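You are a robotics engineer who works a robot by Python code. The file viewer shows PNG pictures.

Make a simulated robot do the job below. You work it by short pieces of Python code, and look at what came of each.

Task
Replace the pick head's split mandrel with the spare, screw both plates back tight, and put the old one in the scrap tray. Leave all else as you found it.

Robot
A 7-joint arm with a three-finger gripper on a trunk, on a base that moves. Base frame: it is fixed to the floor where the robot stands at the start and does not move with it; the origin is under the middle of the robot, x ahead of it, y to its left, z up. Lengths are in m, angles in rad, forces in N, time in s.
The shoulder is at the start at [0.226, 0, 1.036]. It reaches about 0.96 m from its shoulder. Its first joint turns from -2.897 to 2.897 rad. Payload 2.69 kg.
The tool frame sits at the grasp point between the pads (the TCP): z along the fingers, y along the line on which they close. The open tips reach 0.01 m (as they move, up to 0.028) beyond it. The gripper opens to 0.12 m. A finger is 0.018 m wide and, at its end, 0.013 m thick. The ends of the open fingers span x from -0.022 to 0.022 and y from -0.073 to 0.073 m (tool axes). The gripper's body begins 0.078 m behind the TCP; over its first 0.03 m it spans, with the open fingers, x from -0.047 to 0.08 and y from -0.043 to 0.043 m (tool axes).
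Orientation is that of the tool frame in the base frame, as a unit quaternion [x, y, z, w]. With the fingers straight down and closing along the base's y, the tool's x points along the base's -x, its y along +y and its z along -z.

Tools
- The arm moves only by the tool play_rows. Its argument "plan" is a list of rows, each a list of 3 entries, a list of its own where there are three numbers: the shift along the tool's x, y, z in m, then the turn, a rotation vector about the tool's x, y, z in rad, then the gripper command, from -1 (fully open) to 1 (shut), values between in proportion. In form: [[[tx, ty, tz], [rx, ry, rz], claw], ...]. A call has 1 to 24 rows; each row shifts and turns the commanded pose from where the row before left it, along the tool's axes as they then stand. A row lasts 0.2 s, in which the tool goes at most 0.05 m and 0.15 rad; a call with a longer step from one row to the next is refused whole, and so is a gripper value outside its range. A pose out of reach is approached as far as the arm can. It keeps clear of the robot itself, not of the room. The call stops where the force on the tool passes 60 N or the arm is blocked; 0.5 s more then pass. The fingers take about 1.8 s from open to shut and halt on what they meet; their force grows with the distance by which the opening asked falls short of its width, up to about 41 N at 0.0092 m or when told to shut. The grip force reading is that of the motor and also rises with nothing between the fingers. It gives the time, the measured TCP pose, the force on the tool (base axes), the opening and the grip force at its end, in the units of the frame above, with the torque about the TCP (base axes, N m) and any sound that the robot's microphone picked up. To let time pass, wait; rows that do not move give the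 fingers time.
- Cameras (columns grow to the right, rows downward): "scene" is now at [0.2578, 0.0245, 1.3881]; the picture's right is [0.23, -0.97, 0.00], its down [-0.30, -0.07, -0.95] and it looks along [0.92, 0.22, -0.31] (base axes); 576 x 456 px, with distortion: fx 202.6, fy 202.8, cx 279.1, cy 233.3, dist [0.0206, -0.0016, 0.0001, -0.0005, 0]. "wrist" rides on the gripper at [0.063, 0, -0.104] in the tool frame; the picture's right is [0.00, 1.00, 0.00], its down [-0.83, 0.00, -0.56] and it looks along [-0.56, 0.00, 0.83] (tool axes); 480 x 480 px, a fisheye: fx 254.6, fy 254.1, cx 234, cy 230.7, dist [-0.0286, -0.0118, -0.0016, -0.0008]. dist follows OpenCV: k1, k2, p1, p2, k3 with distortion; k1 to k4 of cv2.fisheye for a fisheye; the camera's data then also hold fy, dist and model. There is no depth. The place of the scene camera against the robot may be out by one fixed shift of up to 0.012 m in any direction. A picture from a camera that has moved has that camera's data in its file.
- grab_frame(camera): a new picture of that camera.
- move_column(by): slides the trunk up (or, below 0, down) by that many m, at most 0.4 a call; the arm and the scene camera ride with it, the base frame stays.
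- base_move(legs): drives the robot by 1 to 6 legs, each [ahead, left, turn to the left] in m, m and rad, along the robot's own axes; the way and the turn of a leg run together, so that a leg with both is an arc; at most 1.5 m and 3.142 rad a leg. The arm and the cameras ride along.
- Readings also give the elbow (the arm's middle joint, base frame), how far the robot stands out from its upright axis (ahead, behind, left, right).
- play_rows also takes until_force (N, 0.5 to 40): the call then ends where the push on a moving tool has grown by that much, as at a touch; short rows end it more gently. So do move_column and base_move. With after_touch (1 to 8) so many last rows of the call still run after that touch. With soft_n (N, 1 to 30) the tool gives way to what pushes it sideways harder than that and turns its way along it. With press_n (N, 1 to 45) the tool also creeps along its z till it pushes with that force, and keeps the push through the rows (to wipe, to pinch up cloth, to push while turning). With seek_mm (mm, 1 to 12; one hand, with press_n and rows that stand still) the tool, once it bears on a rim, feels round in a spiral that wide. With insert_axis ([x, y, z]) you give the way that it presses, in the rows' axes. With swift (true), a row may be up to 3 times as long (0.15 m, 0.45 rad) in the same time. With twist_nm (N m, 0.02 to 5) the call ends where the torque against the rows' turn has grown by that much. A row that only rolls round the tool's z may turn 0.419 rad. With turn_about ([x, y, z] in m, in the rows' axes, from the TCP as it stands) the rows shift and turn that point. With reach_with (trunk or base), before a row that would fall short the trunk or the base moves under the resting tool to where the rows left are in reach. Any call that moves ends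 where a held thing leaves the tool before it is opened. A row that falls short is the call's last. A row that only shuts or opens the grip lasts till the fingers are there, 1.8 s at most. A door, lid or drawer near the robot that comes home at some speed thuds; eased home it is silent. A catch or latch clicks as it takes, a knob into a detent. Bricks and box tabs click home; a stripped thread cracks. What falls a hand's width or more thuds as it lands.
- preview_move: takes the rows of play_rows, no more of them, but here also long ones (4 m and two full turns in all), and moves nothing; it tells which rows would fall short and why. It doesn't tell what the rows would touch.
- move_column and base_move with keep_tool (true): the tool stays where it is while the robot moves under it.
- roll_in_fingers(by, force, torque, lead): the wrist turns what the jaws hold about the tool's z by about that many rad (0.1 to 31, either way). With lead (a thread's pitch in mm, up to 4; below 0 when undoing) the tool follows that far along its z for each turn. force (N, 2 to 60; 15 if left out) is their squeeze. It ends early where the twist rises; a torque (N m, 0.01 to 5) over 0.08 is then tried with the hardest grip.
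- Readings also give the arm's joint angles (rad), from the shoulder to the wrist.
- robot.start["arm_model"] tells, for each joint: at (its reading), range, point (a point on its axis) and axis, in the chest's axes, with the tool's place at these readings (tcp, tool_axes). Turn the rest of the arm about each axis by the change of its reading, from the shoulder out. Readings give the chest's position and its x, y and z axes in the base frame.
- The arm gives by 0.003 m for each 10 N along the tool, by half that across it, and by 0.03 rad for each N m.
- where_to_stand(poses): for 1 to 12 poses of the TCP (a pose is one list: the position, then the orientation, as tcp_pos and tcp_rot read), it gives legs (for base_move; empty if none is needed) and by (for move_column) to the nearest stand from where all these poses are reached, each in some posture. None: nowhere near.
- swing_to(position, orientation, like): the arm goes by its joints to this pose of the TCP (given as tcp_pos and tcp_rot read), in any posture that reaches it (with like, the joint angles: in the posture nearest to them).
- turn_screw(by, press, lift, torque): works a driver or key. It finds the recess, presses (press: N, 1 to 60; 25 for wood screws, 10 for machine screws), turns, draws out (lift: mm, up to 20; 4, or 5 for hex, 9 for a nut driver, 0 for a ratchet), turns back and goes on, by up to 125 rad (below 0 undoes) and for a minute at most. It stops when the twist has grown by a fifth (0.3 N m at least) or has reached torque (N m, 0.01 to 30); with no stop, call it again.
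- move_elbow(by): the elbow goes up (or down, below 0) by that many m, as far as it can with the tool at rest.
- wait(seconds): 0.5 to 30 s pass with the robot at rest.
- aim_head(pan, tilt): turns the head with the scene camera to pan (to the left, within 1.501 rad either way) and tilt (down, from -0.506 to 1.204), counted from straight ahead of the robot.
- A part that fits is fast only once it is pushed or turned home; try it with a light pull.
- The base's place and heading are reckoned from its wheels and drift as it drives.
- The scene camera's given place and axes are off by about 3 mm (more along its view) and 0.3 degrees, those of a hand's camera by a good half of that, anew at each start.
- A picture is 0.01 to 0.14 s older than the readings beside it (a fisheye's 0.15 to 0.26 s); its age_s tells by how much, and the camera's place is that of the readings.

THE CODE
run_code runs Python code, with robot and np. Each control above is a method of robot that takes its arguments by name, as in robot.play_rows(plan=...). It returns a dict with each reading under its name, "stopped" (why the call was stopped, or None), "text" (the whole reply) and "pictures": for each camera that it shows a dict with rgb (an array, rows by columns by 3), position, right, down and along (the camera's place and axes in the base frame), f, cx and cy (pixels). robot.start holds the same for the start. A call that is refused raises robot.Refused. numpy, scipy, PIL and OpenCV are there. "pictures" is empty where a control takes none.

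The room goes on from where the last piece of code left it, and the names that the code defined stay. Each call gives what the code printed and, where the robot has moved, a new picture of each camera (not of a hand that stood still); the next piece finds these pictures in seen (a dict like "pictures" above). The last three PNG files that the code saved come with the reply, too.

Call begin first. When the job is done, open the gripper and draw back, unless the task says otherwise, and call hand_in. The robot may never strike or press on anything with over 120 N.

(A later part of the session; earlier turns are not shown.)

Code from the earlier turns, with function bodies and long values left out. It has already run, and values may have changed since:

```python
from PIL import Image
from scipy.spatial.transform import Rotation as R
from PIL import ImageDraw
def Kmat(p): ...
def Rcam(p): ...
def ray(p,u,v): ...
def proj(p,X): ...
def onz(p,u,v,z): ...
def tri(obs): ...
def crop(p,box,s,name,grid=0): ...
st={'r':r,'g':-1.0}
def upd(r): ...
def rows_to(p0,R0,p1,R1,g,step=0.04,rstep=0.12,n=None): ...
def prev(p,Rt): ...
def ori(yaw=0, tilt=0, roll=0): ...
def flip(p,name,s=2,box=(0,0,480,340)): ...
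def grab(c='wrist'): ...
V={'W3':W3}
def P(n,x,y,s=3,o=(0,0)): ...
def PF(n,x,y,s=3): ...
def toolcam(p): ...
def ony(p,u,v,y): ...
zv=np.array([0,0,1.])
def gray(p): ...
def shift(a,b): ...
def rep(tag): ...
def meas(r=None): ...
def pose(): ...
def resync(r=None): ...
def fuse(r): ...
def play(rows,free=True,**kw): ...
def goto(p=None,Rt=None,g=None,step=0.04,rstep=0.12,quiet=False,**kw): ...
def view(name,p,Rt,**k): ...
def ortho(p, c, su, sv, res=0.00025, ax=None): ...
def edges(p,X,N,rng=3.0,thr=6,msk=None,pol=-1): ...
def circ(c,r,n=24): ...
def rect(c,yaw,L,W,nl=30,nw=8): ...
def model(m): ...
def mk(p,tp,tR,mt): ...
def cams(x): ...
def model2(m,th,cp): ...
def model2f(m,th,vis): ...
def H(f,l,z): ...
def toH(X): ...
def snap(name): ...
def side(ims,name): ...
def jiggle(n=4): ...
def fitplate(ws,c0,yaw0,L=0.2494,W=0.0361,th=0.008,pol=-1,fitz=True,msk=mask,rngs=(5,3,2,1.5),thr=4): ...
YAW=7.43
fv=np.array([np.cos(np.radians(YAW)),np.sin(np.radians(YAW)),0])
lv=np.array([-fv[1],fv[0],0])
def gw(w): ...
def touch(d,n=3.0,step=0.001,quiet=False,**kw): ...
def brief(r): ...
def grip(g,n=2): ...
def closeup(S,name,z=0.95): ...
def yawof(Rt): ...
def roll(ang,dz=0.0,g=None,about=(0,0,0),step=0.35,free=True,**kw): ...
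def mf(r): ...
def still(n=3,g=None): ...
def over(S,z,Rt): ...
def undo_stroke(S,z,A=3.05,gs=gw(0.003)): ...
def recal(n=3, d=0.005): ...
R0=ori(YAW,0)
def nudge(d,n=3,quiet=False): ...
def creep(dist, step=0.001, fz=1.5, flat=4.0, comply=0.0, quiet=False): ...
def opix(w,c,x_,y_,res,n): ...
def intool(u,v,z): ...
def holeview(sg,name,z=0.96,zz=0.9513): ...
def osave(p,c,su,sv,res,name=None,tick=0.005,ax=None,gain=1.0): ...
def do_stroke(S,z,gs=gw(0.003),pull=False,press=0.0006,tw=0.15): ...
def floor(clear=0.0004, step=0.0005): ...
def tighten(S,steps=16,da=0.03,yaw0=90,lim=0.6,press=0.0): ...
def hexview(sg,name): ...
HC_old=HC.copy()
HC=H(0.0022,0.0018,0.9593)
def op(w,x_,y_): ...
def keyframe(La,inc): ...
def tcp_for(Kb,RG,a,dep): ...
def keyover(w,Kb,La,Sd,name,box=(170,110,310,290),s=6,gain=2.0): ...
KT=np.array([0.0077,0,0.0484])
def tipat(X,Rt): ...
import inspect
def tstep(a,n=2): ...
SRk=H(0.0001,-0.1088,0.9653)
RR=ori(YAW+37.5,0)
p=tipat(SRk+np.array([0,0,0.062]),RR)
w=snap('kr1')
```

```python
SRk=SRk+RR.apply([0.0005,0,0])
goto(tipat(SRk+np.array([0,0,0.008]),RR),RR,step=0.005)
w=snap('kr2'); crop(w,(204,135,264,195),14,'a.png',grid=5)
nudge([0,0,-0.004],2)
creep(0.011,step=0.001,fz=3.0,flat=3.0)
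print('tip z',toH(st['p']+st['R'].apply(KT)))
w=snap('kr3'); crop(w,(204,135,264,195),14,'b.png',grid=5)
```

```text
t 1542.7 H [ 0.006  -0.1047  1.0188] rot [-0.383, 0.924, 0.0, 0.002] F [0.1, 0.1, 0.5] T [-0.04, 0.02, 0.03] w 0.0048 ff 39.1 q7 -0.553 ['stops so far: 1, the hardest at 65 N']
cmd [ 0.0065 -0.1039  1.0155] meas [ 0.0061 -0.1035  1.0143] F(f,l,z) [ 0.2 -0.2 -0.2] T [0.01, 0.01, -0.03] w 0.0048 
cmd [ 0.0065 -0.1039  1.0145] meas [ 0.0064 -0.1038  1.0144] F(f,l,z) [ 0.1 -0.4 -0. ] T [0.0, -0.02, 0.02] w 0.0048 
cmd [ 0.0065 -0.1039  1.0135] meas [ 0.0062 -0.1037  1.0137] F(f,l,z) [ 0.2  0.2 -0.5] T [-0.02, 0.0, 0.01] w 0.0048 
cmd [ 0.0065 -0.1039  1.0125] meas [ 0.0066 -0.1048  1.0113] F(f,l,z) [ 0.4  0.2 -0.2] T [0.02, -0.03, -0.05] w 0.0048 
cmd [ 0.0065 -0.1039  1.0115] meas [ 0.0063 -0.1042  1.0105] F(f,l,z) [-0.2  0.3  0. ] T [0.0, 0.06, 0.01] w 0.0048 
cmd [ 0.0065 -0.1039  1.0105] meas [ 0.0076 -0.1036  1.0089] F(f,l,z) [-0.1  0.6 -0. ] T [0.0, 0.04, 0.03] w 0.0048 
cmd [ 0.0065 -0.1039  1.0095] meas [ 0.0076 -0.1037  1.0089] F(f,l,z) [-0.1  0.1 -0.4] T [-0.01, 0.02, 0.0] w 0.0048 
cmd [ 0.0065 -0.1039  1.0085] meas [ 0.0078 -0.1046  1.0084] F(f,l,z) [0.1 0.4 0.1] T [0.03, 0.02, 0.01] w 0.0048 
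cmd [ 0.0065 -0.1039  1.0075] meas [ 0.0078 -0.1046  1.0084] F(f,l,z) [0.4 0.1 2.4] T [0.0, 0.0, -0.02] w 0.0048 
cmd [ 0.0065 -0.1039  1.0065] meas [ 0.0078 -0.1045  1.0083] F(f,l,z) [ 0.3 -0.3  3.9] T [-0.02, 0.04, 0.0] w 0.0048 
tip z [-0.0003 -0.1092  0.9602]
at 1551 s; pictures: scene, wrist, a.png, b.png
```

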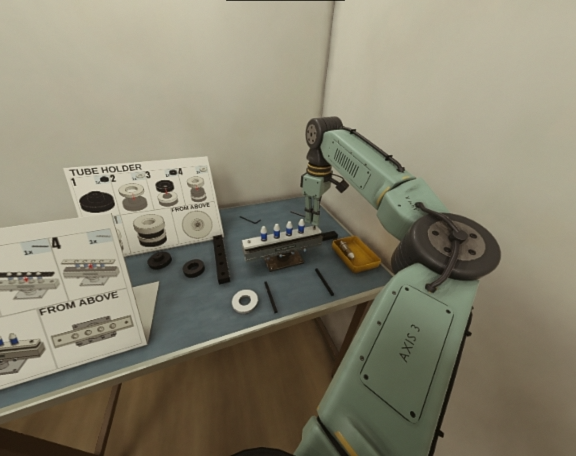

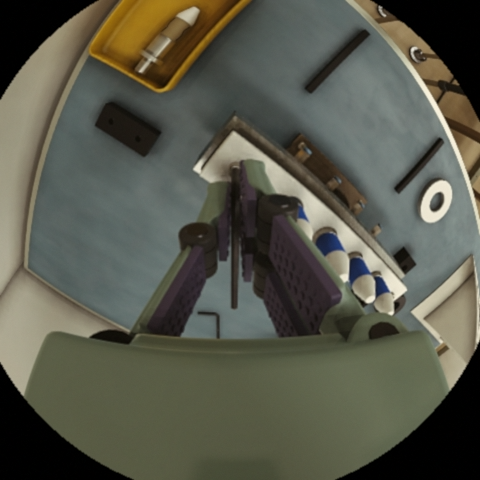

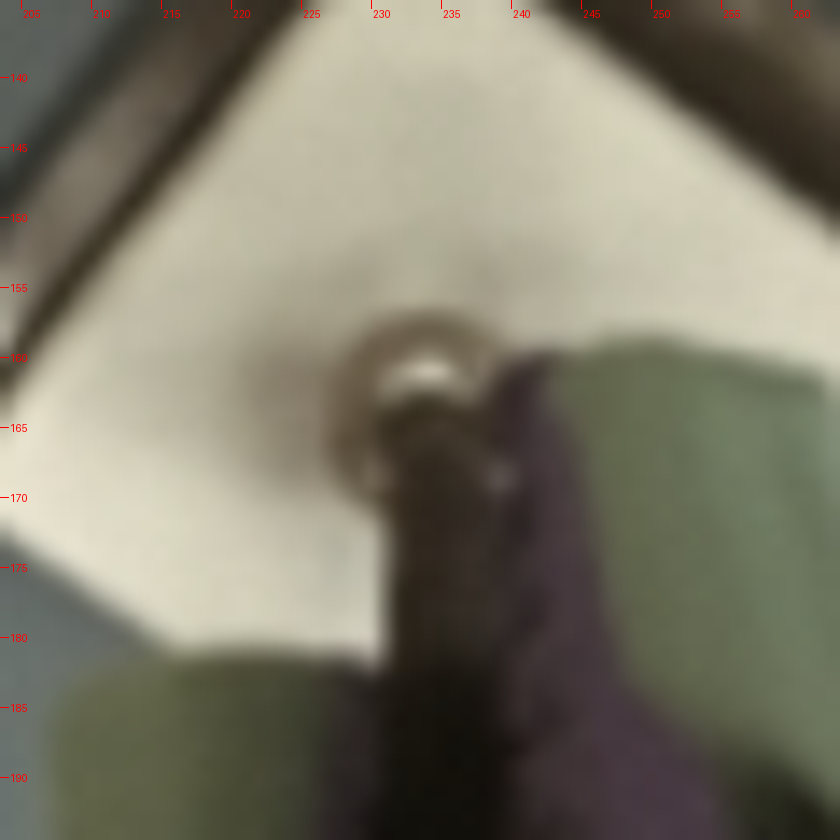

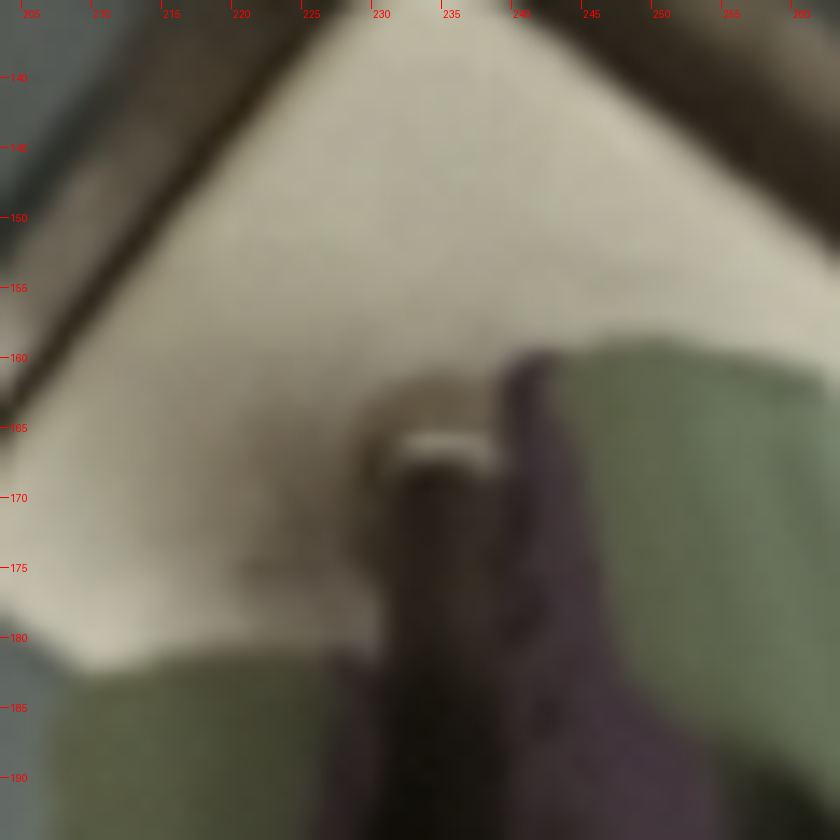

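```python
Rs0=RR
t=0
for i in range(44):
    t,f,ex=tstep(0.045 if t<0.55 else 0.025)
    if t>1.1 or np.hypot(f[0],f[1])>8 or ex or st['r']['width']>0.0066: break
w=snap('kr4'); crop(w,(184,135,284,335),5,'a.png',grid=10)
```

```text
cmd 2.6 meas 2.5 Ftool [ 0.2 -0.6 -3.9] Ttool [ 0.   -0.03 -0.02] z 1.0083 w 0.0048  []
cmd 5.1 meas 4.9 Ftool [ 0.6  0.2 -3.6] Ttool [ 0.05 -0.02 -0.04] z 1.0081 w 0.0048  []
cmd 7.7 meas 7.2 Ftool [ 0.8 -1.1 -3.6] Ttool [-0.03 -0.1  -0.27] z 1.0081 w 0.0048  []
cmd 10.3 meas 9.7 Ftool [ 0.3 -1.9 -3.9] Ttool [-0.06 -0.03 -0.25] z 1.0086 w 0.0048  []
cmd 12.9 meas 12.2 Ftool [ 0.3 -1.5 -3.4] Ttool [ 0.01 -0.11 -0.29] z 1.0086 w 0.0048  []
cmd 15.5 meas 14.7 Ftool [ 0.8 -1.3 -3.9] Ttool [-0.01 -0.06 -0.26] z 1.0081 w 0.0048  []
cmd 18.0 meas 17.4 Ftool [-0.2 -0.6 -4.1] Ttool [ 0.03  0.   -0.32] z 1.0081 w 0.0048  []
cmd 20.6 meas 19.9 Ftool [-0.1 -2.1 -4.3] Ttool [-0.04 -0.15 -0.28] z 1.0095 w 0.0048  []
cmd 23.2 meas 22.8 Ftool [-0.8 -1.6 -4.7] Ttool [ 0.09 -0.04 -0.3 ] z 1.0095 w 0.0048  []
cmd 25.8 meas 25.1 Ftool [-0.4 -1.4 -4.3] Ttool [ 0.02 -0.15 -0.27] z 1.0081 w 0.0048  []
cmd 28.4 meas 27.6 Ftool [-0.6 -1.9 -4.4] Ttool [-0.01 -0.13 -0.33] z 1.0081 w 0.0048  []
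cmd 30.9 meas 30.2 Ftool [-1.2 -1.2 -4.8] Ttool [ 0.04  0.02 -0.34] z 1.0080 w 0.0048  []
cmd 33.5 meas 32.6 Ftool [-1.  -2.  -4.3] Ttool [ 0.   -0.14 -0.36] z 1.0080 w 0.0048  []
cmd 36.1 meas 35.2 Ftool [-1.  -0.9 -4.4] Ttool [ 0.09 -0.07 -0.35] z 1.0078 w 0.0048  []
cmd 38.7 meas 37.9 Ftool [-0.6  0.4 -3.8] Ttool [ 0.13 -0.04 -0.4 ] z 1.0078 w 0.0048  []
cmd 41.2 meas 40.5 Ftool [-0.9  0.6 -3.3] Ttool [ 0.05  0.06 -0.34] z 1.0080 w 0.0048  []
cmd 43.8 meas 42.9 Ftool [-1.  -1.4 -6. ] Ttool [ 0.03 -0.04 -0.34] z 1.0080 w 0.0048  []
cmd 46.4 meas 46.0 Ftool [-0.6  0.  -4.1] Ttool [ 0.08  0.02 -0.39] z 1.0085 w 0.0048  []
cmd 49.0 meas 48.4 Ftool [-0.5  0.1 -3.7] Ttool [ 0.12 -0.05 -0.35] z 1.0085 w 0.0048  []
cmd 51.6 meas 50.4 Ftool [-0.3  0.8 -4.1] Ttool [ 0.07  0.01 -0.39] z 1.0082 w 0.0048  []
cmd 54.1 meas 53.4 Ftool [-0.   0.8 -4.3] Ttool [ 0.12  0.   -0.39] z 1.0082 w 0.0048  []
cmd 56.7 meas 55.8 Ftool [-0.6  0.  -4.3] Ttool [ 0.14  0.01 -0.39] z 1.0085 w 0.0048  []
cmd 59.3 meas 58.6 Ftool [-1.1  0.4 -3.9] Ttool [ 0.19  0.04 -0.41] z 1.0085 w 0.0048  []
cmd 61.9 meas 61.0 Ftool [-0.2  0.7 -4. ] Ttool [ 0.09 -0.11 -0.38] z 1.0080 w 0.0048  []
cmd 64.5 meas 63.7 Ftool [-0.6  0.8 -4.3] Ttool [ 0.1   0.02 -0.46] z 1.0081 w 0.0048  []
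cmd 67.0 meas 65.9 Ftool [-0.2  0.5 -4.3] Ttool [ 0.14 -0.08 -0.41] z 1.0082 w 0.0048  []
cmd 69.6 meas 68.7 Ftool [-0.3  0.5 -4.3] Ttool [ 0.12 -0.17 -0.41] z 1.0081 w 0.0048  []
cmd 72.2 meas 71.3 Ftool [-0.1  0.5 -4.5] Ttool [ 0.09 -0.06 -0.47] z 1.0082 w 0.0048  []
cmd 74.8 meas 74.0 Ftool [-0.   0.8 -4. ] Ttool [ 0.17 -0.03 -0.49] z 1.0083 w 0.0048  []
cmd 77.3 meas 76.1 Ftool [-0.2  0.7 -4.6] Ttool [ 0.15 -0.01 -0.47] z 1.0085 w 0.0048  []
cmd 79.9 meas 78.9 Ftool [ 0.2  0.3 -3.6] Ttool [ 0.13  0.01 -0.48] z 1.0085 w 0.0048  []
cmd 82.5 meas 81.4 Ftool [ 0.6  0.1 -3.8] Ttool [ 0.11 -0.   -0.48] z 1.0073 w 0.0048  []
cmd 85.1 meas 82.9 Ftool [-0.5 -0.  -4.1] Ttool [ 0.3  -0.11 -1.15] z 1.0073 w 0.006  []
at 1575 s; pictures: scene, wrist, a.png
```

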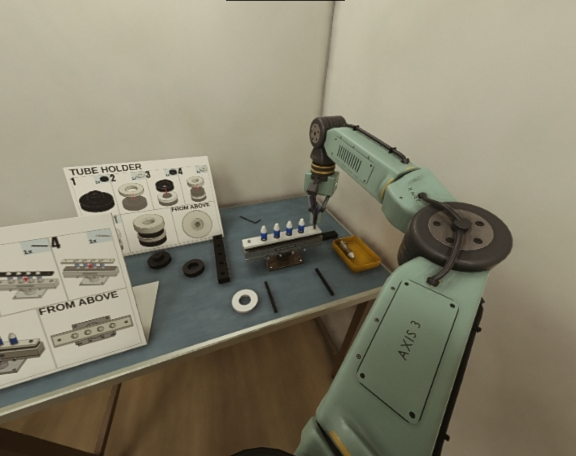

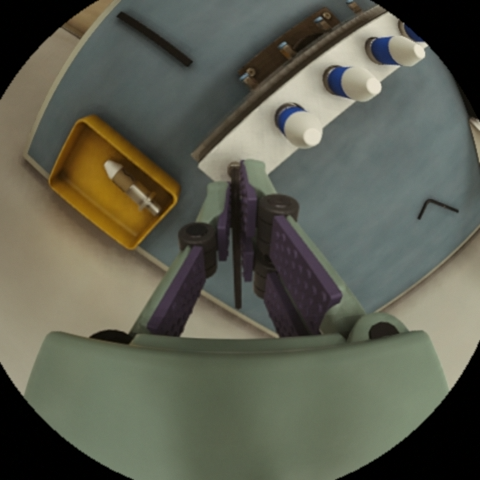

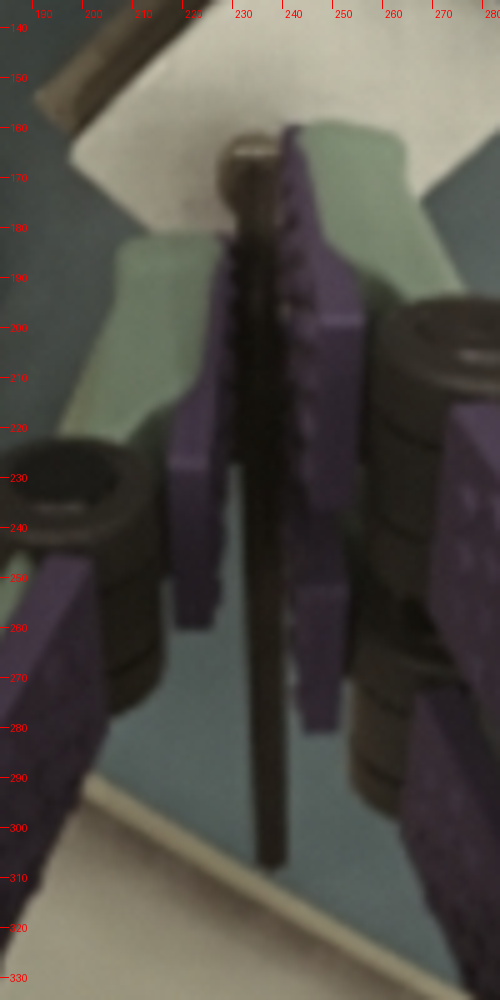

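```python
for i in range(4):
    t,f,ex=tstep(-0.035)
    if t<0.04: break
for i in range(11):
    f=nudge([0,0,0.001],2)
    if f[2]<-5: break
```

```text
cmd 83.1 meas 81.9 Ftool [-0.2  0.4 -4.1] Ttool [ 0.21 -0.07 -0.68] z 1.0073 w 0.0055  []
cmd 81.1 meas 80.8 Ftool [-0.2  0.1 -3.5] Ttool [ 0.08 -0.03 -0.2 ] z 1.0072 w 0.0053  []
cmd 79.1 meas 79.0 Ftool [-0.8 -0.2 -4.2] Ttool [0.01 0.   0.01] z 1.0072 w 0.0053  []
cmd [ 0.0061 -0.1149  1.0075] meas [ 0.0066 -0.1144  1.0072] F(f,l,z) [ 0.3 -0.5  2.8] T [-0.04, 0.0, 0.02] w 0.0053 
cmd [ 0.0061 -0.1149  1.0085] meas [ 0.0066 -0.1144  1.0072] F(f,l,z) [ 0.5 -0.4  0.4] T [-0.03, 0.03, 0.05] w 0.0053 
cmd [ 0.0061 -0.1149  1.0095] meas [ 0.0066 -0.1144  1.0072] F(f,l,z) [ 0.3 -0.1 -2. ] T [0.0, -0.01, 0.05] w 0.0053 
cmd [ 0.0061 -0.1149  1.0105] meas [ 0.0067 -0.1144  1.0075] F(f,l,z) [-0.3  0.5 -4.8] T [0.0, 0.03, 0.01] w 0.0053 
cmd [ 0.0061 -0.1149  1.0115] meas [ 0.0061 -0.115   1.0089] F(f,l,z) [-1.2  0.3 -4.6] T [-0.01, 0.01, 0.04] w 0.0053 
cmd [ 0.0061 -0.1149  1.0125] meas [ 0.0057 -0.1144  1.0121] F(f,l,z) [-0.5  0.2 -1.1] T [0.0, 0.01, 0.02] w 0.0053 
cmd [ 0.0061 -0.1149  1.0135] meas [ 0.0055 -0.1144  1.0125] F(f,l,z) [0.2 0.  0.3] T [-0.01, -0.01, -0.03] w 0.0053 
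cmd [ 0.0061 -0.1149  1.0145] meas [ 0.006  -0.1151  1.0135] F(f,l,z) [ 0.2  0.1 -0.3] T [0.01, 0.0, 0.01] w 0.0053 
cmd [ 0.0061 -0.1149  1.0155] meas [ 0.0076 -0.1147  1.0152] F(f,l,z) [-0.1 -0.2 -0.4] T [-0.02, 0.02, 0.0] w 0.0053 
cmd [ 0.0061 -0.1149  1.0165] meas [ 0.0054 -0.1147  1.0161] F(f,l,z) [-0.3  0.1 -0.4] T [-0.03, 0.02, 0.02] w 0.0053 
cmd [ 0.0061 -0.1149  1.0175] meas [ 0.007  -0.1143  1.017 ] F(f,l,z) [-0.1 -0.2 -0.3] T [-0.02, 0.0, 0.01] w 0.0053
at 1585 s; pictures: scene, wrist
```

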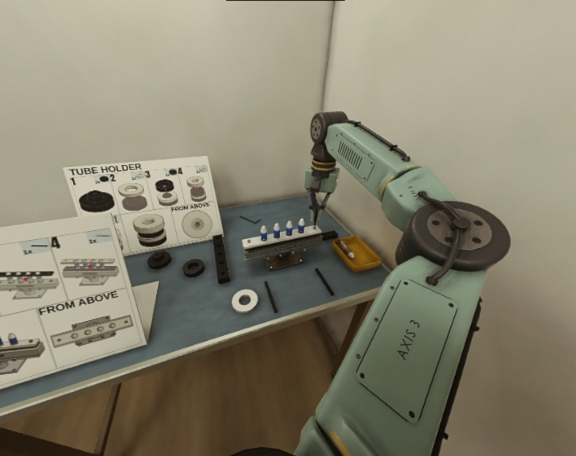

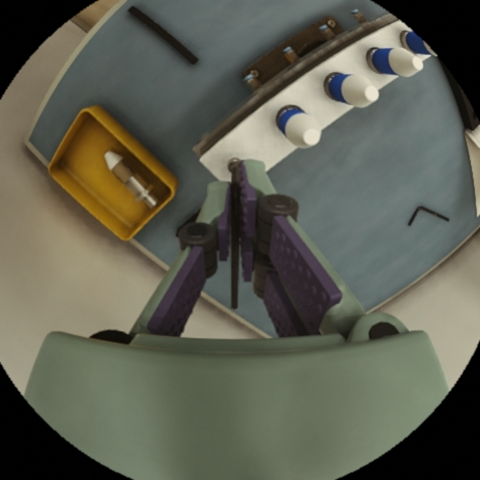

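```python
goto(st['p']+np.array([0,0,0.056]),st['R'],step=0.02)
import linecache
ks=[k for k in linecache.cache if 'site-packages' not in k and not k.startswith('/usr')]
print(ks[-30:])
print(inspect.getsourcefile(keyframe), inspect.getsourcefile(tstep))
```

```text
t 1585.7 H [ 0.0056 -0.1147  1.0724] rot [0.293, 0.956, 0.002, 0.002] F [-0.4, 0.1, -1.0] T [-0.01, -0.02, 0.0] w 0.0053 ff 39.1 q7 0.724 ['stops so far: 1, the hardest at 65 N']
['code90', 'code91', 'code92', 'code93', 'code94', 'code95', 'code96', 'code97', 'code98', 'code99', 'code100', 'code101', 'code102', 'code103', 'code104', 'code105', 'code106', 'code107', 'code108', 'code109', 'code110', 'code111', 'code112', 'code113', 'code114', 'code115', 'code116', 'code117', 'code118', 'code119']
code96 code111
at 1586 s; pictures: scene, wrist
```

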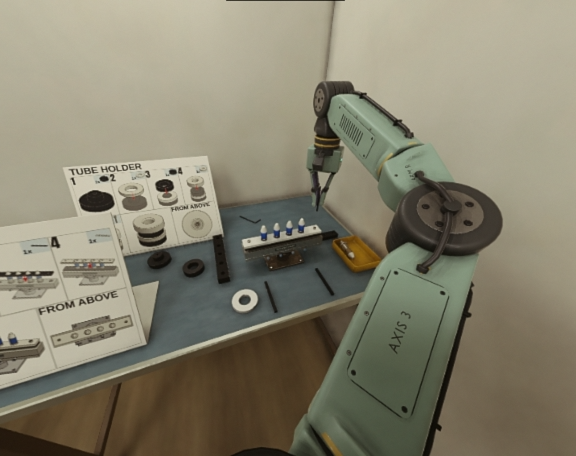

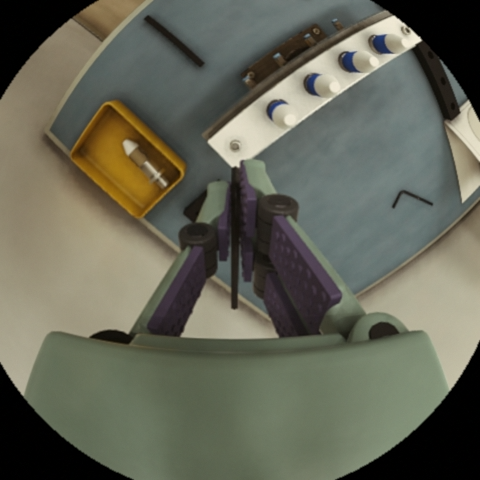

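```python
goto(H(-0.04,-0.04,1.08),R0,step=0.025,rstep=0.1)
w=snap('kq0')
print('long end',[intool(234.6,307.5,z) for z in (0.013,0.0157,0.018)])
r=upd(robot.base_move(legs=[[0.14,0,0]])); resync(r); print(r['text']); recal(3)
print(toH(st['p']))
view('m1',H(0.06,-0.05,1.08),R0,step=0.02); view('m2',H(0.05,0.04,1.08),R0,step=0.02); view('m3',H(0.06,-0.10,1.08),ori(YAW+30,0),step=0.02)
for ws in (['m1'],['m2'],['m3'],['m1','m2','m3']):
    y,n,e=fitplate([V[k] for k in ws],HC,np.radians(YAW),fitz=False); print(ws,toH(y[:3]),np.degrees(y[3]),n,e)
print('old frame',toH(HC_old))
```

```text
t 1587.9 H [-0.0395 -0.0398  1.0797] rot [-0.061, 0.998, 0.0, 0.002] F [-0.9, 0.1, -1.0] T [-0.02, 0.05, -0.02] w 0.0053 ff 39.4 q7 0.286 ['stops so far: 1, the hardest at 65 N']
long end [array([-0.0835,  0.0004,  0.013 ]), array([-0.0868,  0.0005,  0.0157]), array([-0.0897,  0.0005,  0.018 ])]
time_s: 1590.0
tcp_pos: [1.0181, 0.0078, 1.0792]
tcp_rot: [-0.065, 0.998, 0.0, 0.002]
contact_force: [0.0, -1.1, -0.1]
wrist_torque: [-0.05, 0.02, 0.01]
width: 0.0053
finger_force: 39.6
joint angles: [1.129, 2.004, -1.297, 1.41, 1.974, -1.881, 0.279]
elbow: [0.6958, -0.0969, 1.19]
trunk travel left (down, up): [-0.607, 0.006]
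robot x, y, heading: [0.2999, 0.179, 0.004]
stands out: [0.767, 0.306, 0.306, 0.348]
chest position: [0.4261, 0.1779, 1.0319]
chest axes: [[1.0, 0.0035, -0.0003], [-0.0035, 1.0, 0.0], [0.0003, 0.0, 1.0]]
head pan, tilt: [-0.199, 0.648]
stops so far: 1, the hardest at 65 N
[ 0.0986 -0.0576  1.0797]
['m1'] [ 0.0019 -0.0002  0.9593] 5.8347175634367705 44 0.46872097346542974
['m2'] [-0.0008  0.0006  0.9593] 7.427862134447062 68 0.07335815932763798
['m3'] [-0.0009  0.0004  0.9593] 7.328518427696964 57 0.12800930858602488
['m1', 'm2', 'm3'] [-0.0008  0.0004  0.9593] 7.408741859425449 183 0.16058196187186283
old frame [-0.0022 -0.0018  0.9593]
at 1600 s; pictures: scene, wrist
```

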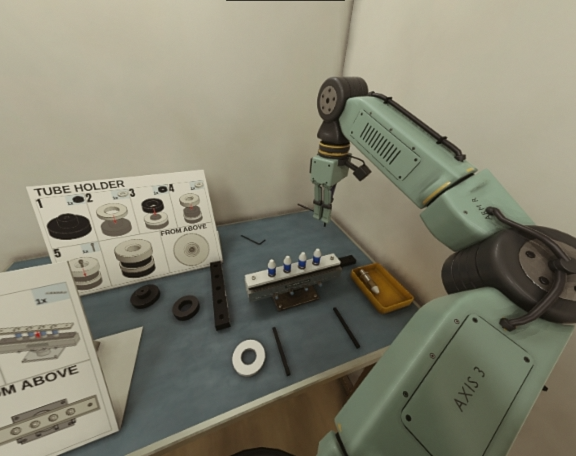

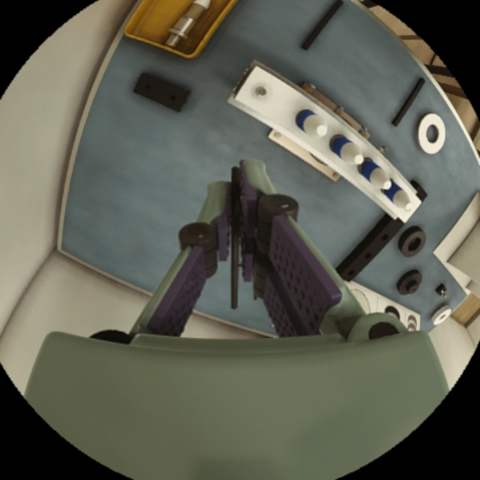

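```python
HC=H(-0.0008,0.0004,0.9593)
def dirv(a): return np.cos(np.radians(a))*fv+np.sin(np.radians(a))*lv
Kh=H(0.0995,-0.166,0.862); Th=Kh+0.0334*dirv(10.67-90); Eh=Kh+0.093*dirv(10.67)
e_=dirv(28.7); n_=dirv(118.7); tau=np.radians(22); pit=np.radians(16)
u_=np.cos(tau)*zv+np.sin(tau)*n_
x_=-(np.cos(pit)*e_-np.sin(pit)*u_); z_=-np.cos(pit)*u_-np.sin(pit)*e_
RL=R.from_matrix(np.array([x_,np.cross(z_,x_),z_]).T)
Tb=Th*[1,1,0]+[0,0,0.8595+0.0016]
PL=tipat(Tb,RL); print('TCP',toH(PL))
for nm,q in dict(tip=KT,end=[-0.084,0,0.0177],fing=[-0.022,0.0155,0.028],fing2=[0.022,0.0155,0.028],thumb=[0,-0.0155,0.028],body1=[0.08,0.043,-0.078],body2=[0.08,0.043,-0.11],body3=[0.05,0.05,-0.15],body4=[-0.047,0.043,-0.078],cam=[0.095,0.02,-0.104]).items():
    print(nm,toH(PL+RL.apply(q)))
prev(PL+[0,0,0.12],RL); prev(PL,RL)
osave(V['m3'],H(0.11,-0.17,0.8595),0.2,0.2,0.00025,'a.png',gain=1.5)
```

```text
TCP [ 0.1166 -0.1749  0.9001]
tip [ 0.1057 -0.1988  0.8611]
end [ 0.1904 -0.1516  0.8629]
fing [ 0.1274 -0.1667  0.8637]
fing2 [ 0.0881 -0.183   0.875 ]
thumb [ 0.1216 -0.2     0.881 ]
body1 [ 0.0314 -0.1346  0.974 ]
body2 [ 0.0336 -0.1203  1.0025]
body3 [ 0.06   -0.0855  1.0278]
body4 [ 0.1448 -0.0875  0.9415]
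cam [ 0.0301 -0.1473  1.0096]
every row is in reach
every row is in reach
at 1600 s; pictures: scene, wrist, a.png
```

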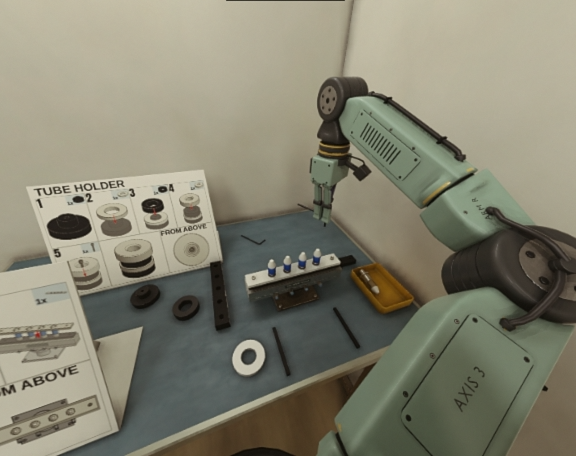

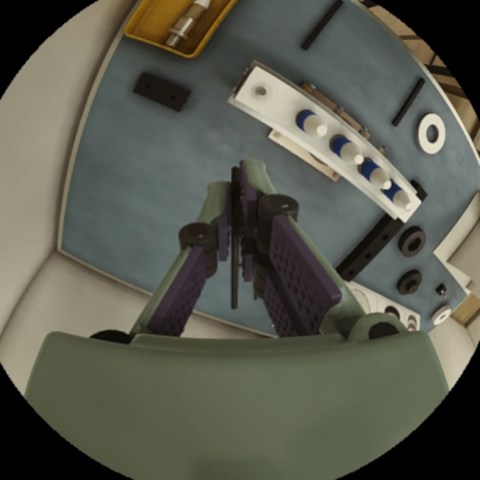

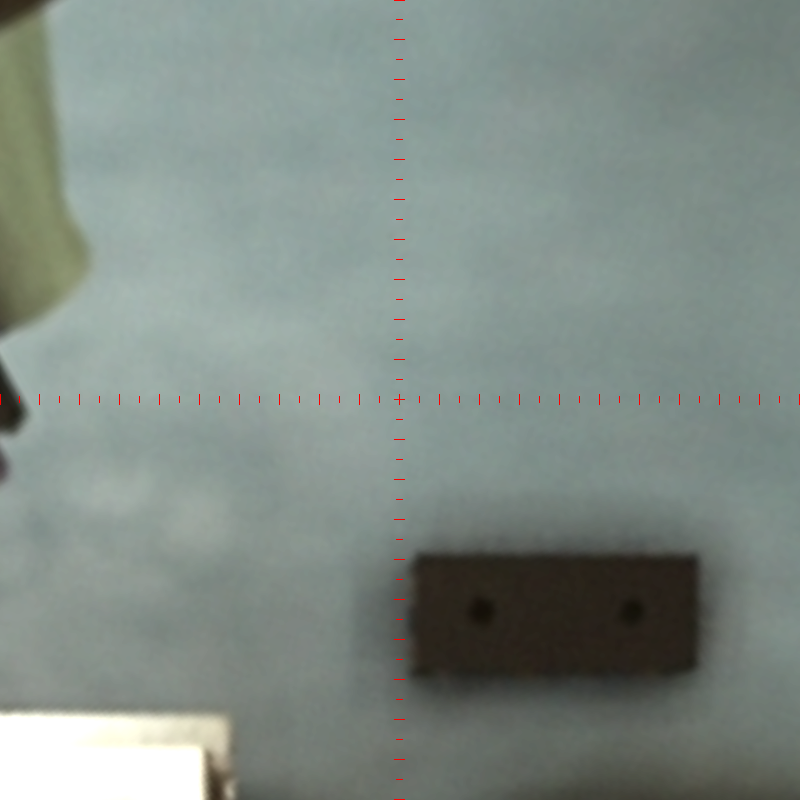

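```python
goto(PL+[0,0,0.15],RL,step=0.02,rstep=0.07); print(st['r']['elbow'],st['r']['joint angles'])
goto(PL+[0,0,0.06],RL,step=0.015); recal(2,0.004)
goto(PL+[0,0,0.03],RL,step=0.008)
r=goto(PL+[0,0,0.008],RL,step=0.004,until_force=4)
w=snap('kl1'); S=grab('scene')
u,v=proj(S,st['p']); crop(S,(int(u)-60,int(v)-70,int(u)+60,int(v)+50),7,'a.png')
```

```text
t 1601.7 H [ 0.1171 -0.1758  1.0512] rot [-0.275, 0.933, -0.221, -0.071] F [-0.4, -0.2, -1.1] T [-0.04, -0.02, 0.0] w 0.0053 ff 39.0 q7 -0.333 ['stops so far: 1, the hardest at 65 N']
[0.7103, -0.0901, 1.1844] [1.082, 1.995, -1.463, 1.377, 1.511, -1.899, -0.333]
t 1603.4 H [ 0.1171 -0.1757  0.9587] rot [-0.275, 0.933, -0.221, -0.071] F [-0.2, -1.5, 0.4] T [0.0, 0.01, -0.02] w 0.0053 ff 39.3 q7 -0.227 ['stops so far: 1, the hardest at 65 N']
t 1606.8 H [ 0.1158 -0.1748  0.9298] rot [-0.275, 0.933, -0.221, -0.071] F [0.1, 0.9, -0.4] T [0.02, 0.05, 0.0] w 0.0053 ff 39.6 q7 -0.19 ['stops so far: 1, the hardest at 65 N']
t 1608.5 H [ 0.1158 -0.1744  0.9072] rot [-0.275, 0.933, -0.221, -0.071] F [0.8, 0.4, 0.6] T [0.01, 0.0, 0.03] w 0.0053 ff 39.3 q7 -0.171 ['stops so far: 1, the hardest at 65 N']
at 1609 s; pictures: scene, wrist, a.png
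```

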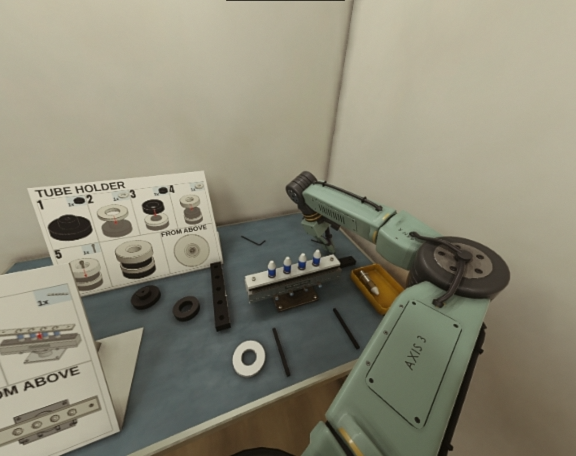

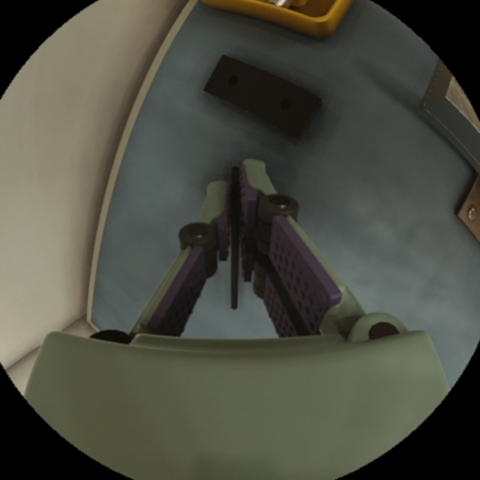

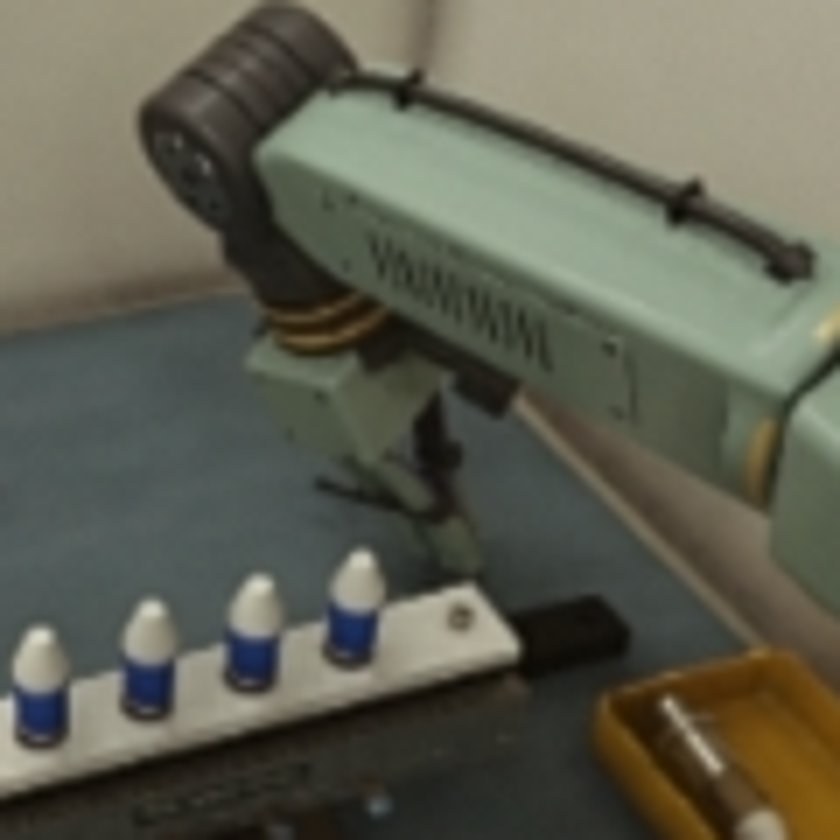

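```python
creep(0.012,0.0007,fz=1.2,quiet=True); print('touch',toH(st['p']))
ims=[]
wd=0.005
for k,nw in enumerate((0.010,0.016,0.022,0.028,0.034,0.040,0.046,0.052)):
    r=still(3,gw(nw)); 
    f=nudge([0,0,0.33*(nw-wd)/2],2); wd=nw
    w=grab(); ims.append(Image.fromarray(np.clip(w['rgb']*1.8,0,255).astype(np.uint8)).crop((160,130,330,330)).resize((340,400),Image.BICUBIC))
    if f[2]>3: nudge([0,0,0.001],2)
im=Image.new('RGB',(1360,800))
for i,a in enumerate(ims): im.paste(a,(340*(i%4),400*(i//4)))
im.save('a.png'); brief(st['r'])
```

```text
cmd [ 0.1165 -0.1748  0.8996] meas [ 0.1154 -0.1751  0.9005] F(f,l,z) [-0.2 -0.2  1.9] T [-0.08, 0.02, -0.01] w 0.0053 
touch [ 0.1165 -0.1748  0.8996]
cmd [ 0.1165 -0.1748  0.9004] meas [ 0.1158 -0.1742  0.9001] F(f,l,z) [-0.  -0.2  0.1] T [0.06, -0.01, 0.0] w 0.0098 
cmd [ 0.1165 -0.1748  0.9014] meas [ 0.1156 -0.1731  0.9011] F(f,l,z) [-0.2 -0.1  0.4] T [0.02, 0.03, -0.01] w 0.0159 
cmd [ 0.1165 -0.1748  0.9024] meas [ 0.1156 -0.1732  0.9011] F(f,l,z) [-0.2 -0.  -0.3] T [0.02, -0.01, -0.02] w 0.0221 
cmd [ 0.1165 -0.1748  0.9034] meas [ 0.1162 -0.1745  0.9033] F(f,l,z) [-0.  -0.3  0.2] T [0.0, -0.01, 0.0] w 0.0283 
cmd [ 0.1165 -0.1748  0.9044] meas [ 0.1153 -0.1743  0.9039] F(f,l,z) [-0.3 -0.4 -0.1] T [0.02, 0.0, -0.02] w 0.0339 
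cmd [ 0.1165 -0.1748  0.9053] meas [ 0.1158 -0.1743  0.9055] F(f,l,z) [-0.4  0.2 -0.1] T [0.01, 0.03, 0.03] w 0.0399 
cmd [ 0.1165 -0.1748  0.9063] meas [ 0.117  -0.1737  0.9065] F(f,l,z) [ 0.5 -0.2 -0.1] T [0.0, 0.05, 0.0] w 0.046 
cmd [ 0.1165 -0.1748  0.9073] meas [ 0.1174 -0.1727  0.908 ] F(f,l,z) [-0.2  0.8  0.2] T [-0.01, 0.0, -0.01] w 0.0519 
t 1632.3 H [ 0.1174 -0.1727  0.908 ] rot [-0.275, 0.933, -0.221, -0.071] F [-0.3, -0.7, 0.5] T [-0.01, 0.0, -0.01] w 0.0519 ff 0.1 q7 -0.166 ['mean force: [-0.32, 0.73, 0.22]', 'stops so far: 1, the hardest at 65 N']
at 1632 s; pictures: scene, wrist, a.png
```

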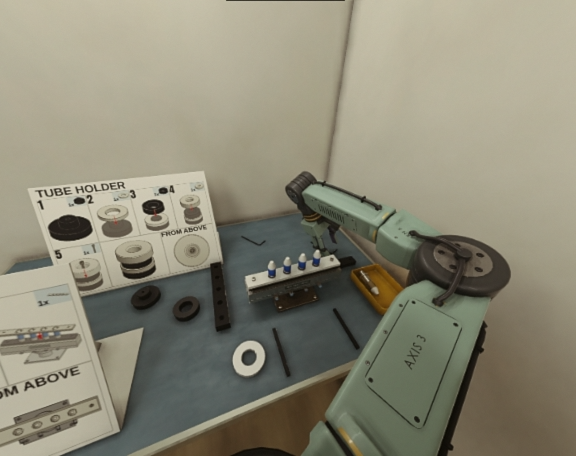

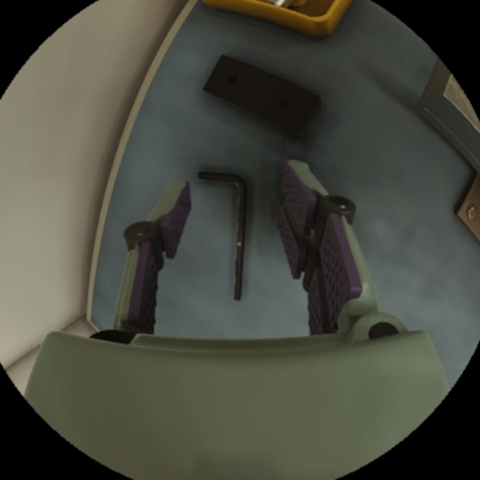

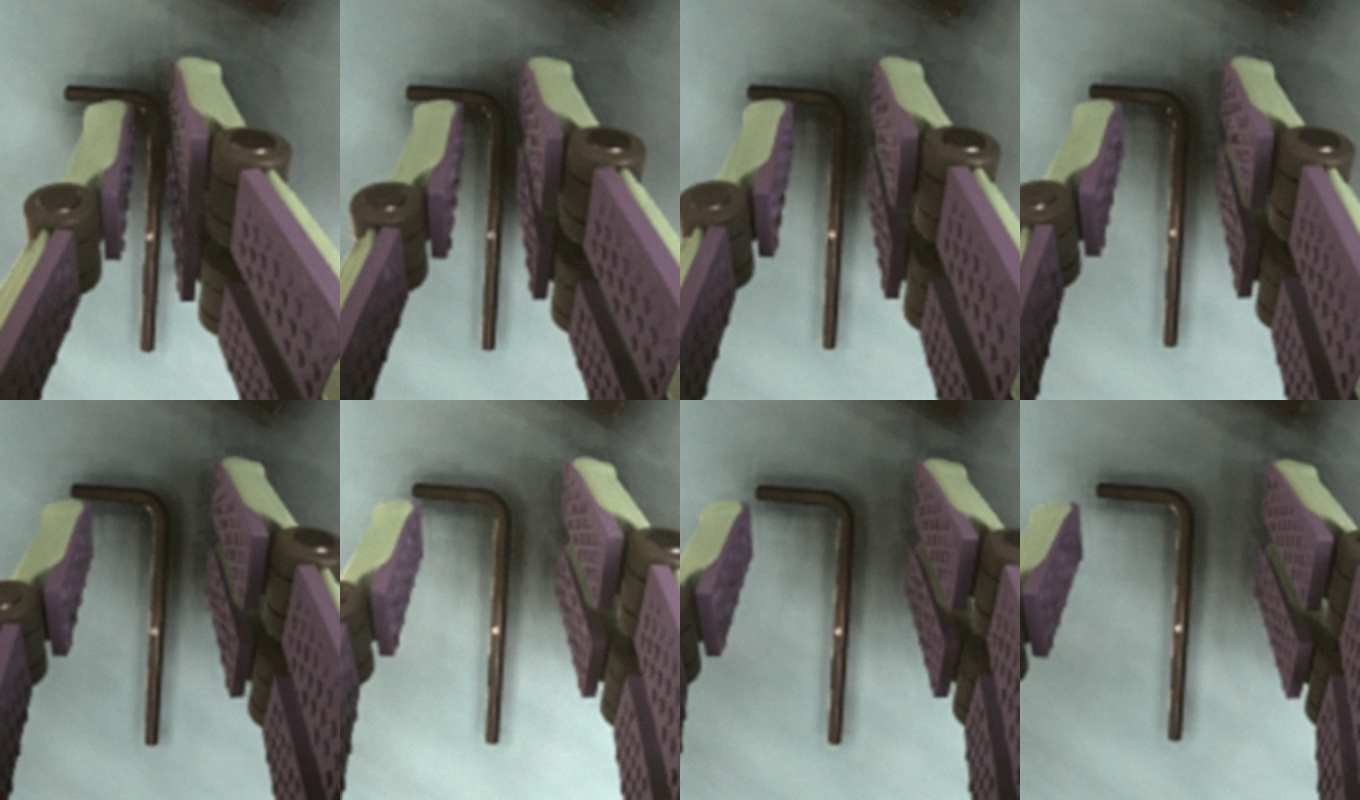

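```python
goto(st['p']+[0,0,0.04],step=0.01,quiet=True)
w=snap('kl2')
goto(st['p']+[0,0,0.08],step=0.02,quiet=True)
w2=view('kl3',H(0.125,-0.15,0.99),ori(YAW+10.67,0),step=0.02)
im=osave(w2,H(0.14,-0.18,0.862),0.14,0.14,0.0002,gain=1.8)
d=ImageDraw.Draw(im)
def opx(X,c=H(0.14,-0.18,0.862),s=0.0002,n=700): 
    return (n/2-0.5+(X-c)@(-lv)/s, n/2-0.5+(X-c)@(-fv)/s)
d.line([opx(Th),opx(Kh),opx(Eh)],fill='red',width=2); im.save('a.png'); print(im.size)
```

```text
(700, 700)
at 1638 s; pictures: scene, wrist, a.png
```

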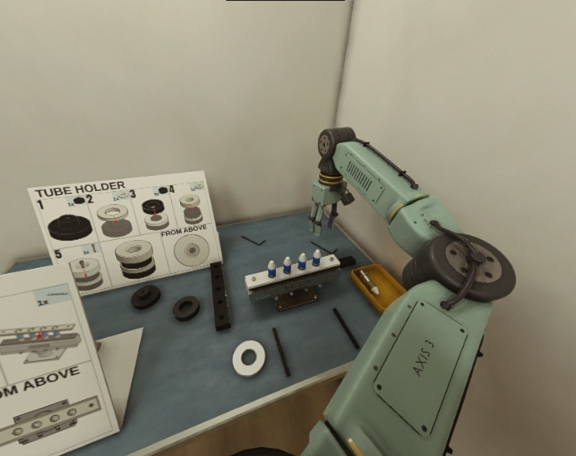

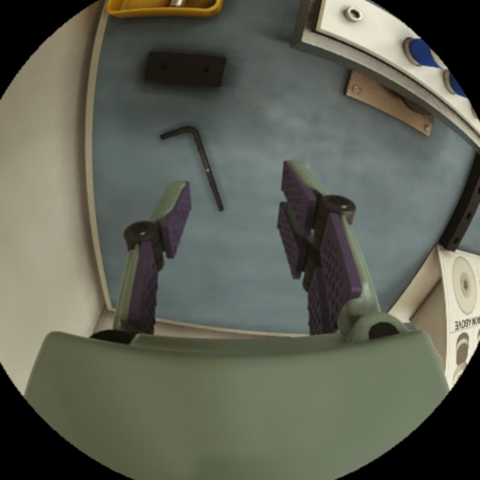

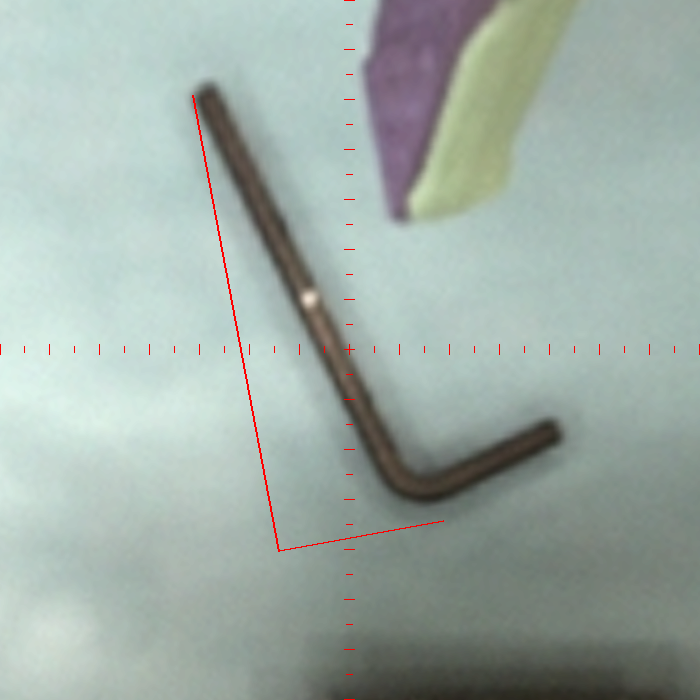

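```python
Kn=H(0.1101,-0.1931,0.862); an=27.0
Pn=Kn+0.036*dirv(an); Rn=ori(YAW+an,0)
Ph=Kh+0.036*dirv(10.67); Rh=ori(YAW+10.67,0)
prev(Pn*[1,1,0]+[0,0,0.886],Rn); prev(Ph*[1,1,0]+[0,0,0.886],Rh)
goto(Pn*[1,1,0]+[0,0,0.94],Rn,g=gw(0.016),step=0.015); 
goto(Pn*[1,1,0]+[0,0,0.90],step=0.008); recal(2,0.004)
w=snap('kn1')
crop(np.clip(w['rgb']*1.8,0,255).astype(np.uint8),(160,110,310,300),5,'a.png',10)
print(proj(w,np.array([Kn,Kn+0.093*dirv(an)])))
```

```text
every row is in reach
every row is in reach
t 1638.8 H [ 0.1414 -0.1758  0.94  ] rot [-0.298, 0.955, -0.001, -0.002] F [0.0, -0.5, 0.4] T [-0.01, -0.04, 0.03] w 0.016 ff 0.0 q7 -0.464 ['stops so far: 1, the hardest at 65 N']
t 1640.4 H [ 0.1425 -0.1761  0.8999] rot [-0.297, 0.955, -0.001, -0.003] F [-0.5, 0.4, -0.5] T [0.02, 0.03, 0.0] w 0.016 ff 0.1 q7 -0.447 ['stops so far: 1, the hardest at 65 N']
[[234.2153 130.9028]
 [232.9418 260.1345]]
at 1643 s; pictures: scene, wrist, a.png
```

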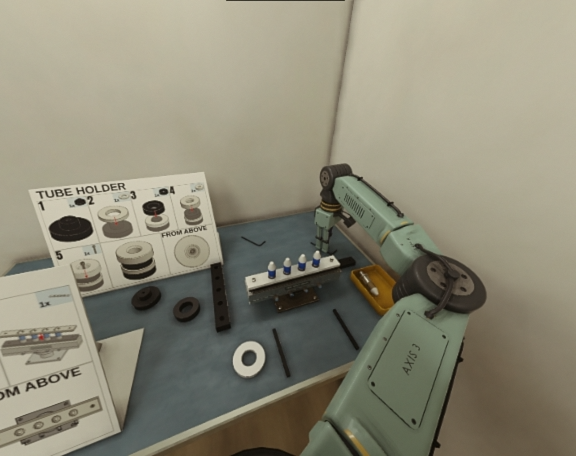

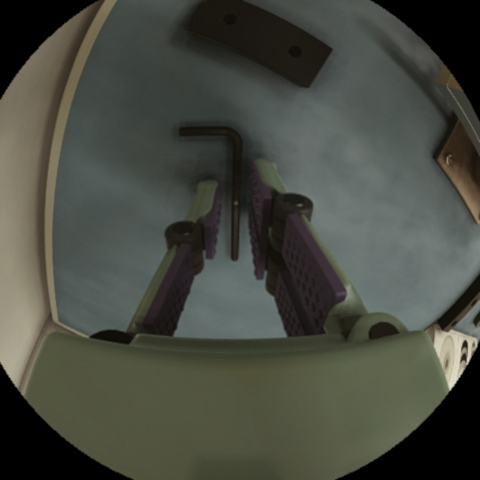

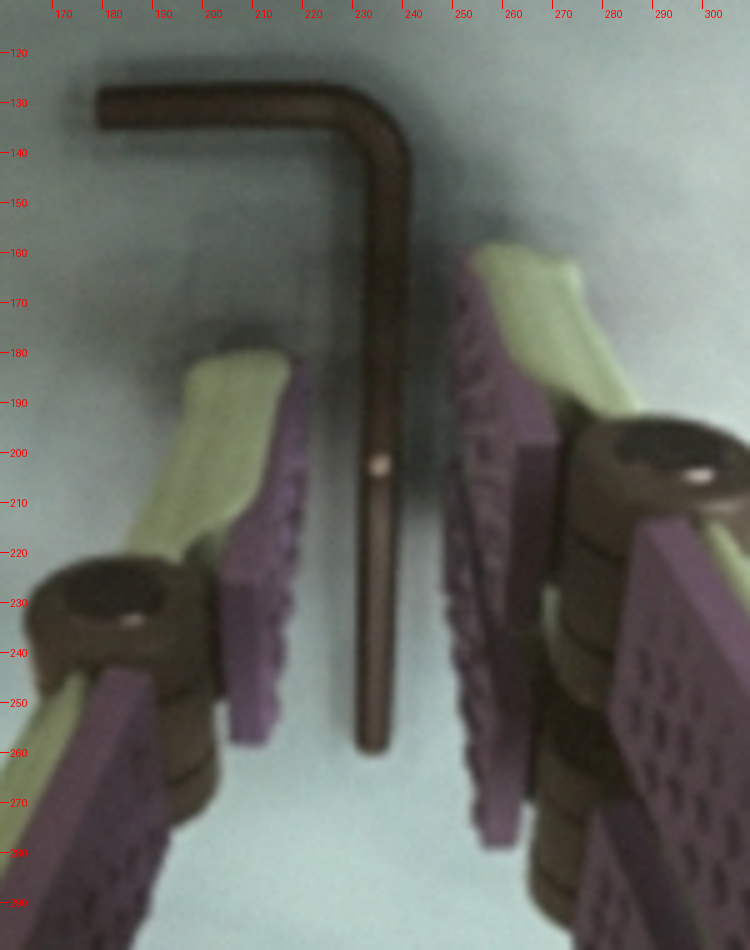

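```python
nudge([0,0,-0.008],1)
creep(0.008,0.0007,fz=1.5,quiet=True); nudge([0,0,0.0012],2)
r=still(3,gw(0.007)); brief(r)
zz=st['p'][2]
goto(Ph*[1,1,0]+[0,0,zz]+0.0006*lv,Rh,step=0.002,rstep=0.03)
r=still(3,gw(0.016))
goto(st['p']+[0,0,0.02],step=0.005,quiet=True)
goto(st['p']+[0,0,0.03],g=gw(0.05),step=0.01,quiet=True)
w2=view('kl4',H(0.135,-0.16,0.97),Rh,step=0.02)
im=osave(w2,H(0.14,-0.18,0.862),0.14,0.14,0.0002,gain=1.8)
d=ImageDraw.Draw(im); d.line([opx(Th),opx(Kh),opx(Eh)],fill='red',width=2); im.save('a.png')
```

```text
cmd [ 0.1418 -0.176   0.8911] meas [ 0.1415 -0.175   0.8905] F(f,l,z) [-0.3  0.  -0.7] T [-0.03, 0.0, -0.02] w 0.016 
cmd [ 0.1418 -0.176   0.8869] meas [ 0.1422 -0.1751  0.8877] F(f,l,z) [ 0.4 -0.1  1.4] T [0.05, -0.02, -0.02] w 0.016 
cmd [ 0.1418 -0.176   0.8881] meas [ 0.1422 -0.1751  0.8877] F(f,l,z) [0.4 0.2 0.2] T [0.0, -0.01, -0.02] w 0.016 
t 1650.4 H [ 0.1416 -0.1748  0.8893] rot [-0.298, 0.955, -0.002, -0.002] F [-0.4, -0.2, -0.6] T [-0.01, 0.03, 0.01] w 0.0082 ff 0.1 q7 -0.443 ['mean force: [0.04, -0.24, 0.3]', 'stops so far: 1, the hardest at 65 N']
t 1653.4 H [ 0.135  -0.1578  0.8912] rot [-0.156, 0.988, 0.001, 0.001] F [0.2, 0.3, 3.9] T [-0.03, -0.03, -0.01] w 0.0 ff 14.4 q7 -0.098 ['stops so far: 1, the hardest at 65 N']
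at 1660 s; pictures: scene, wrist, a.png
```

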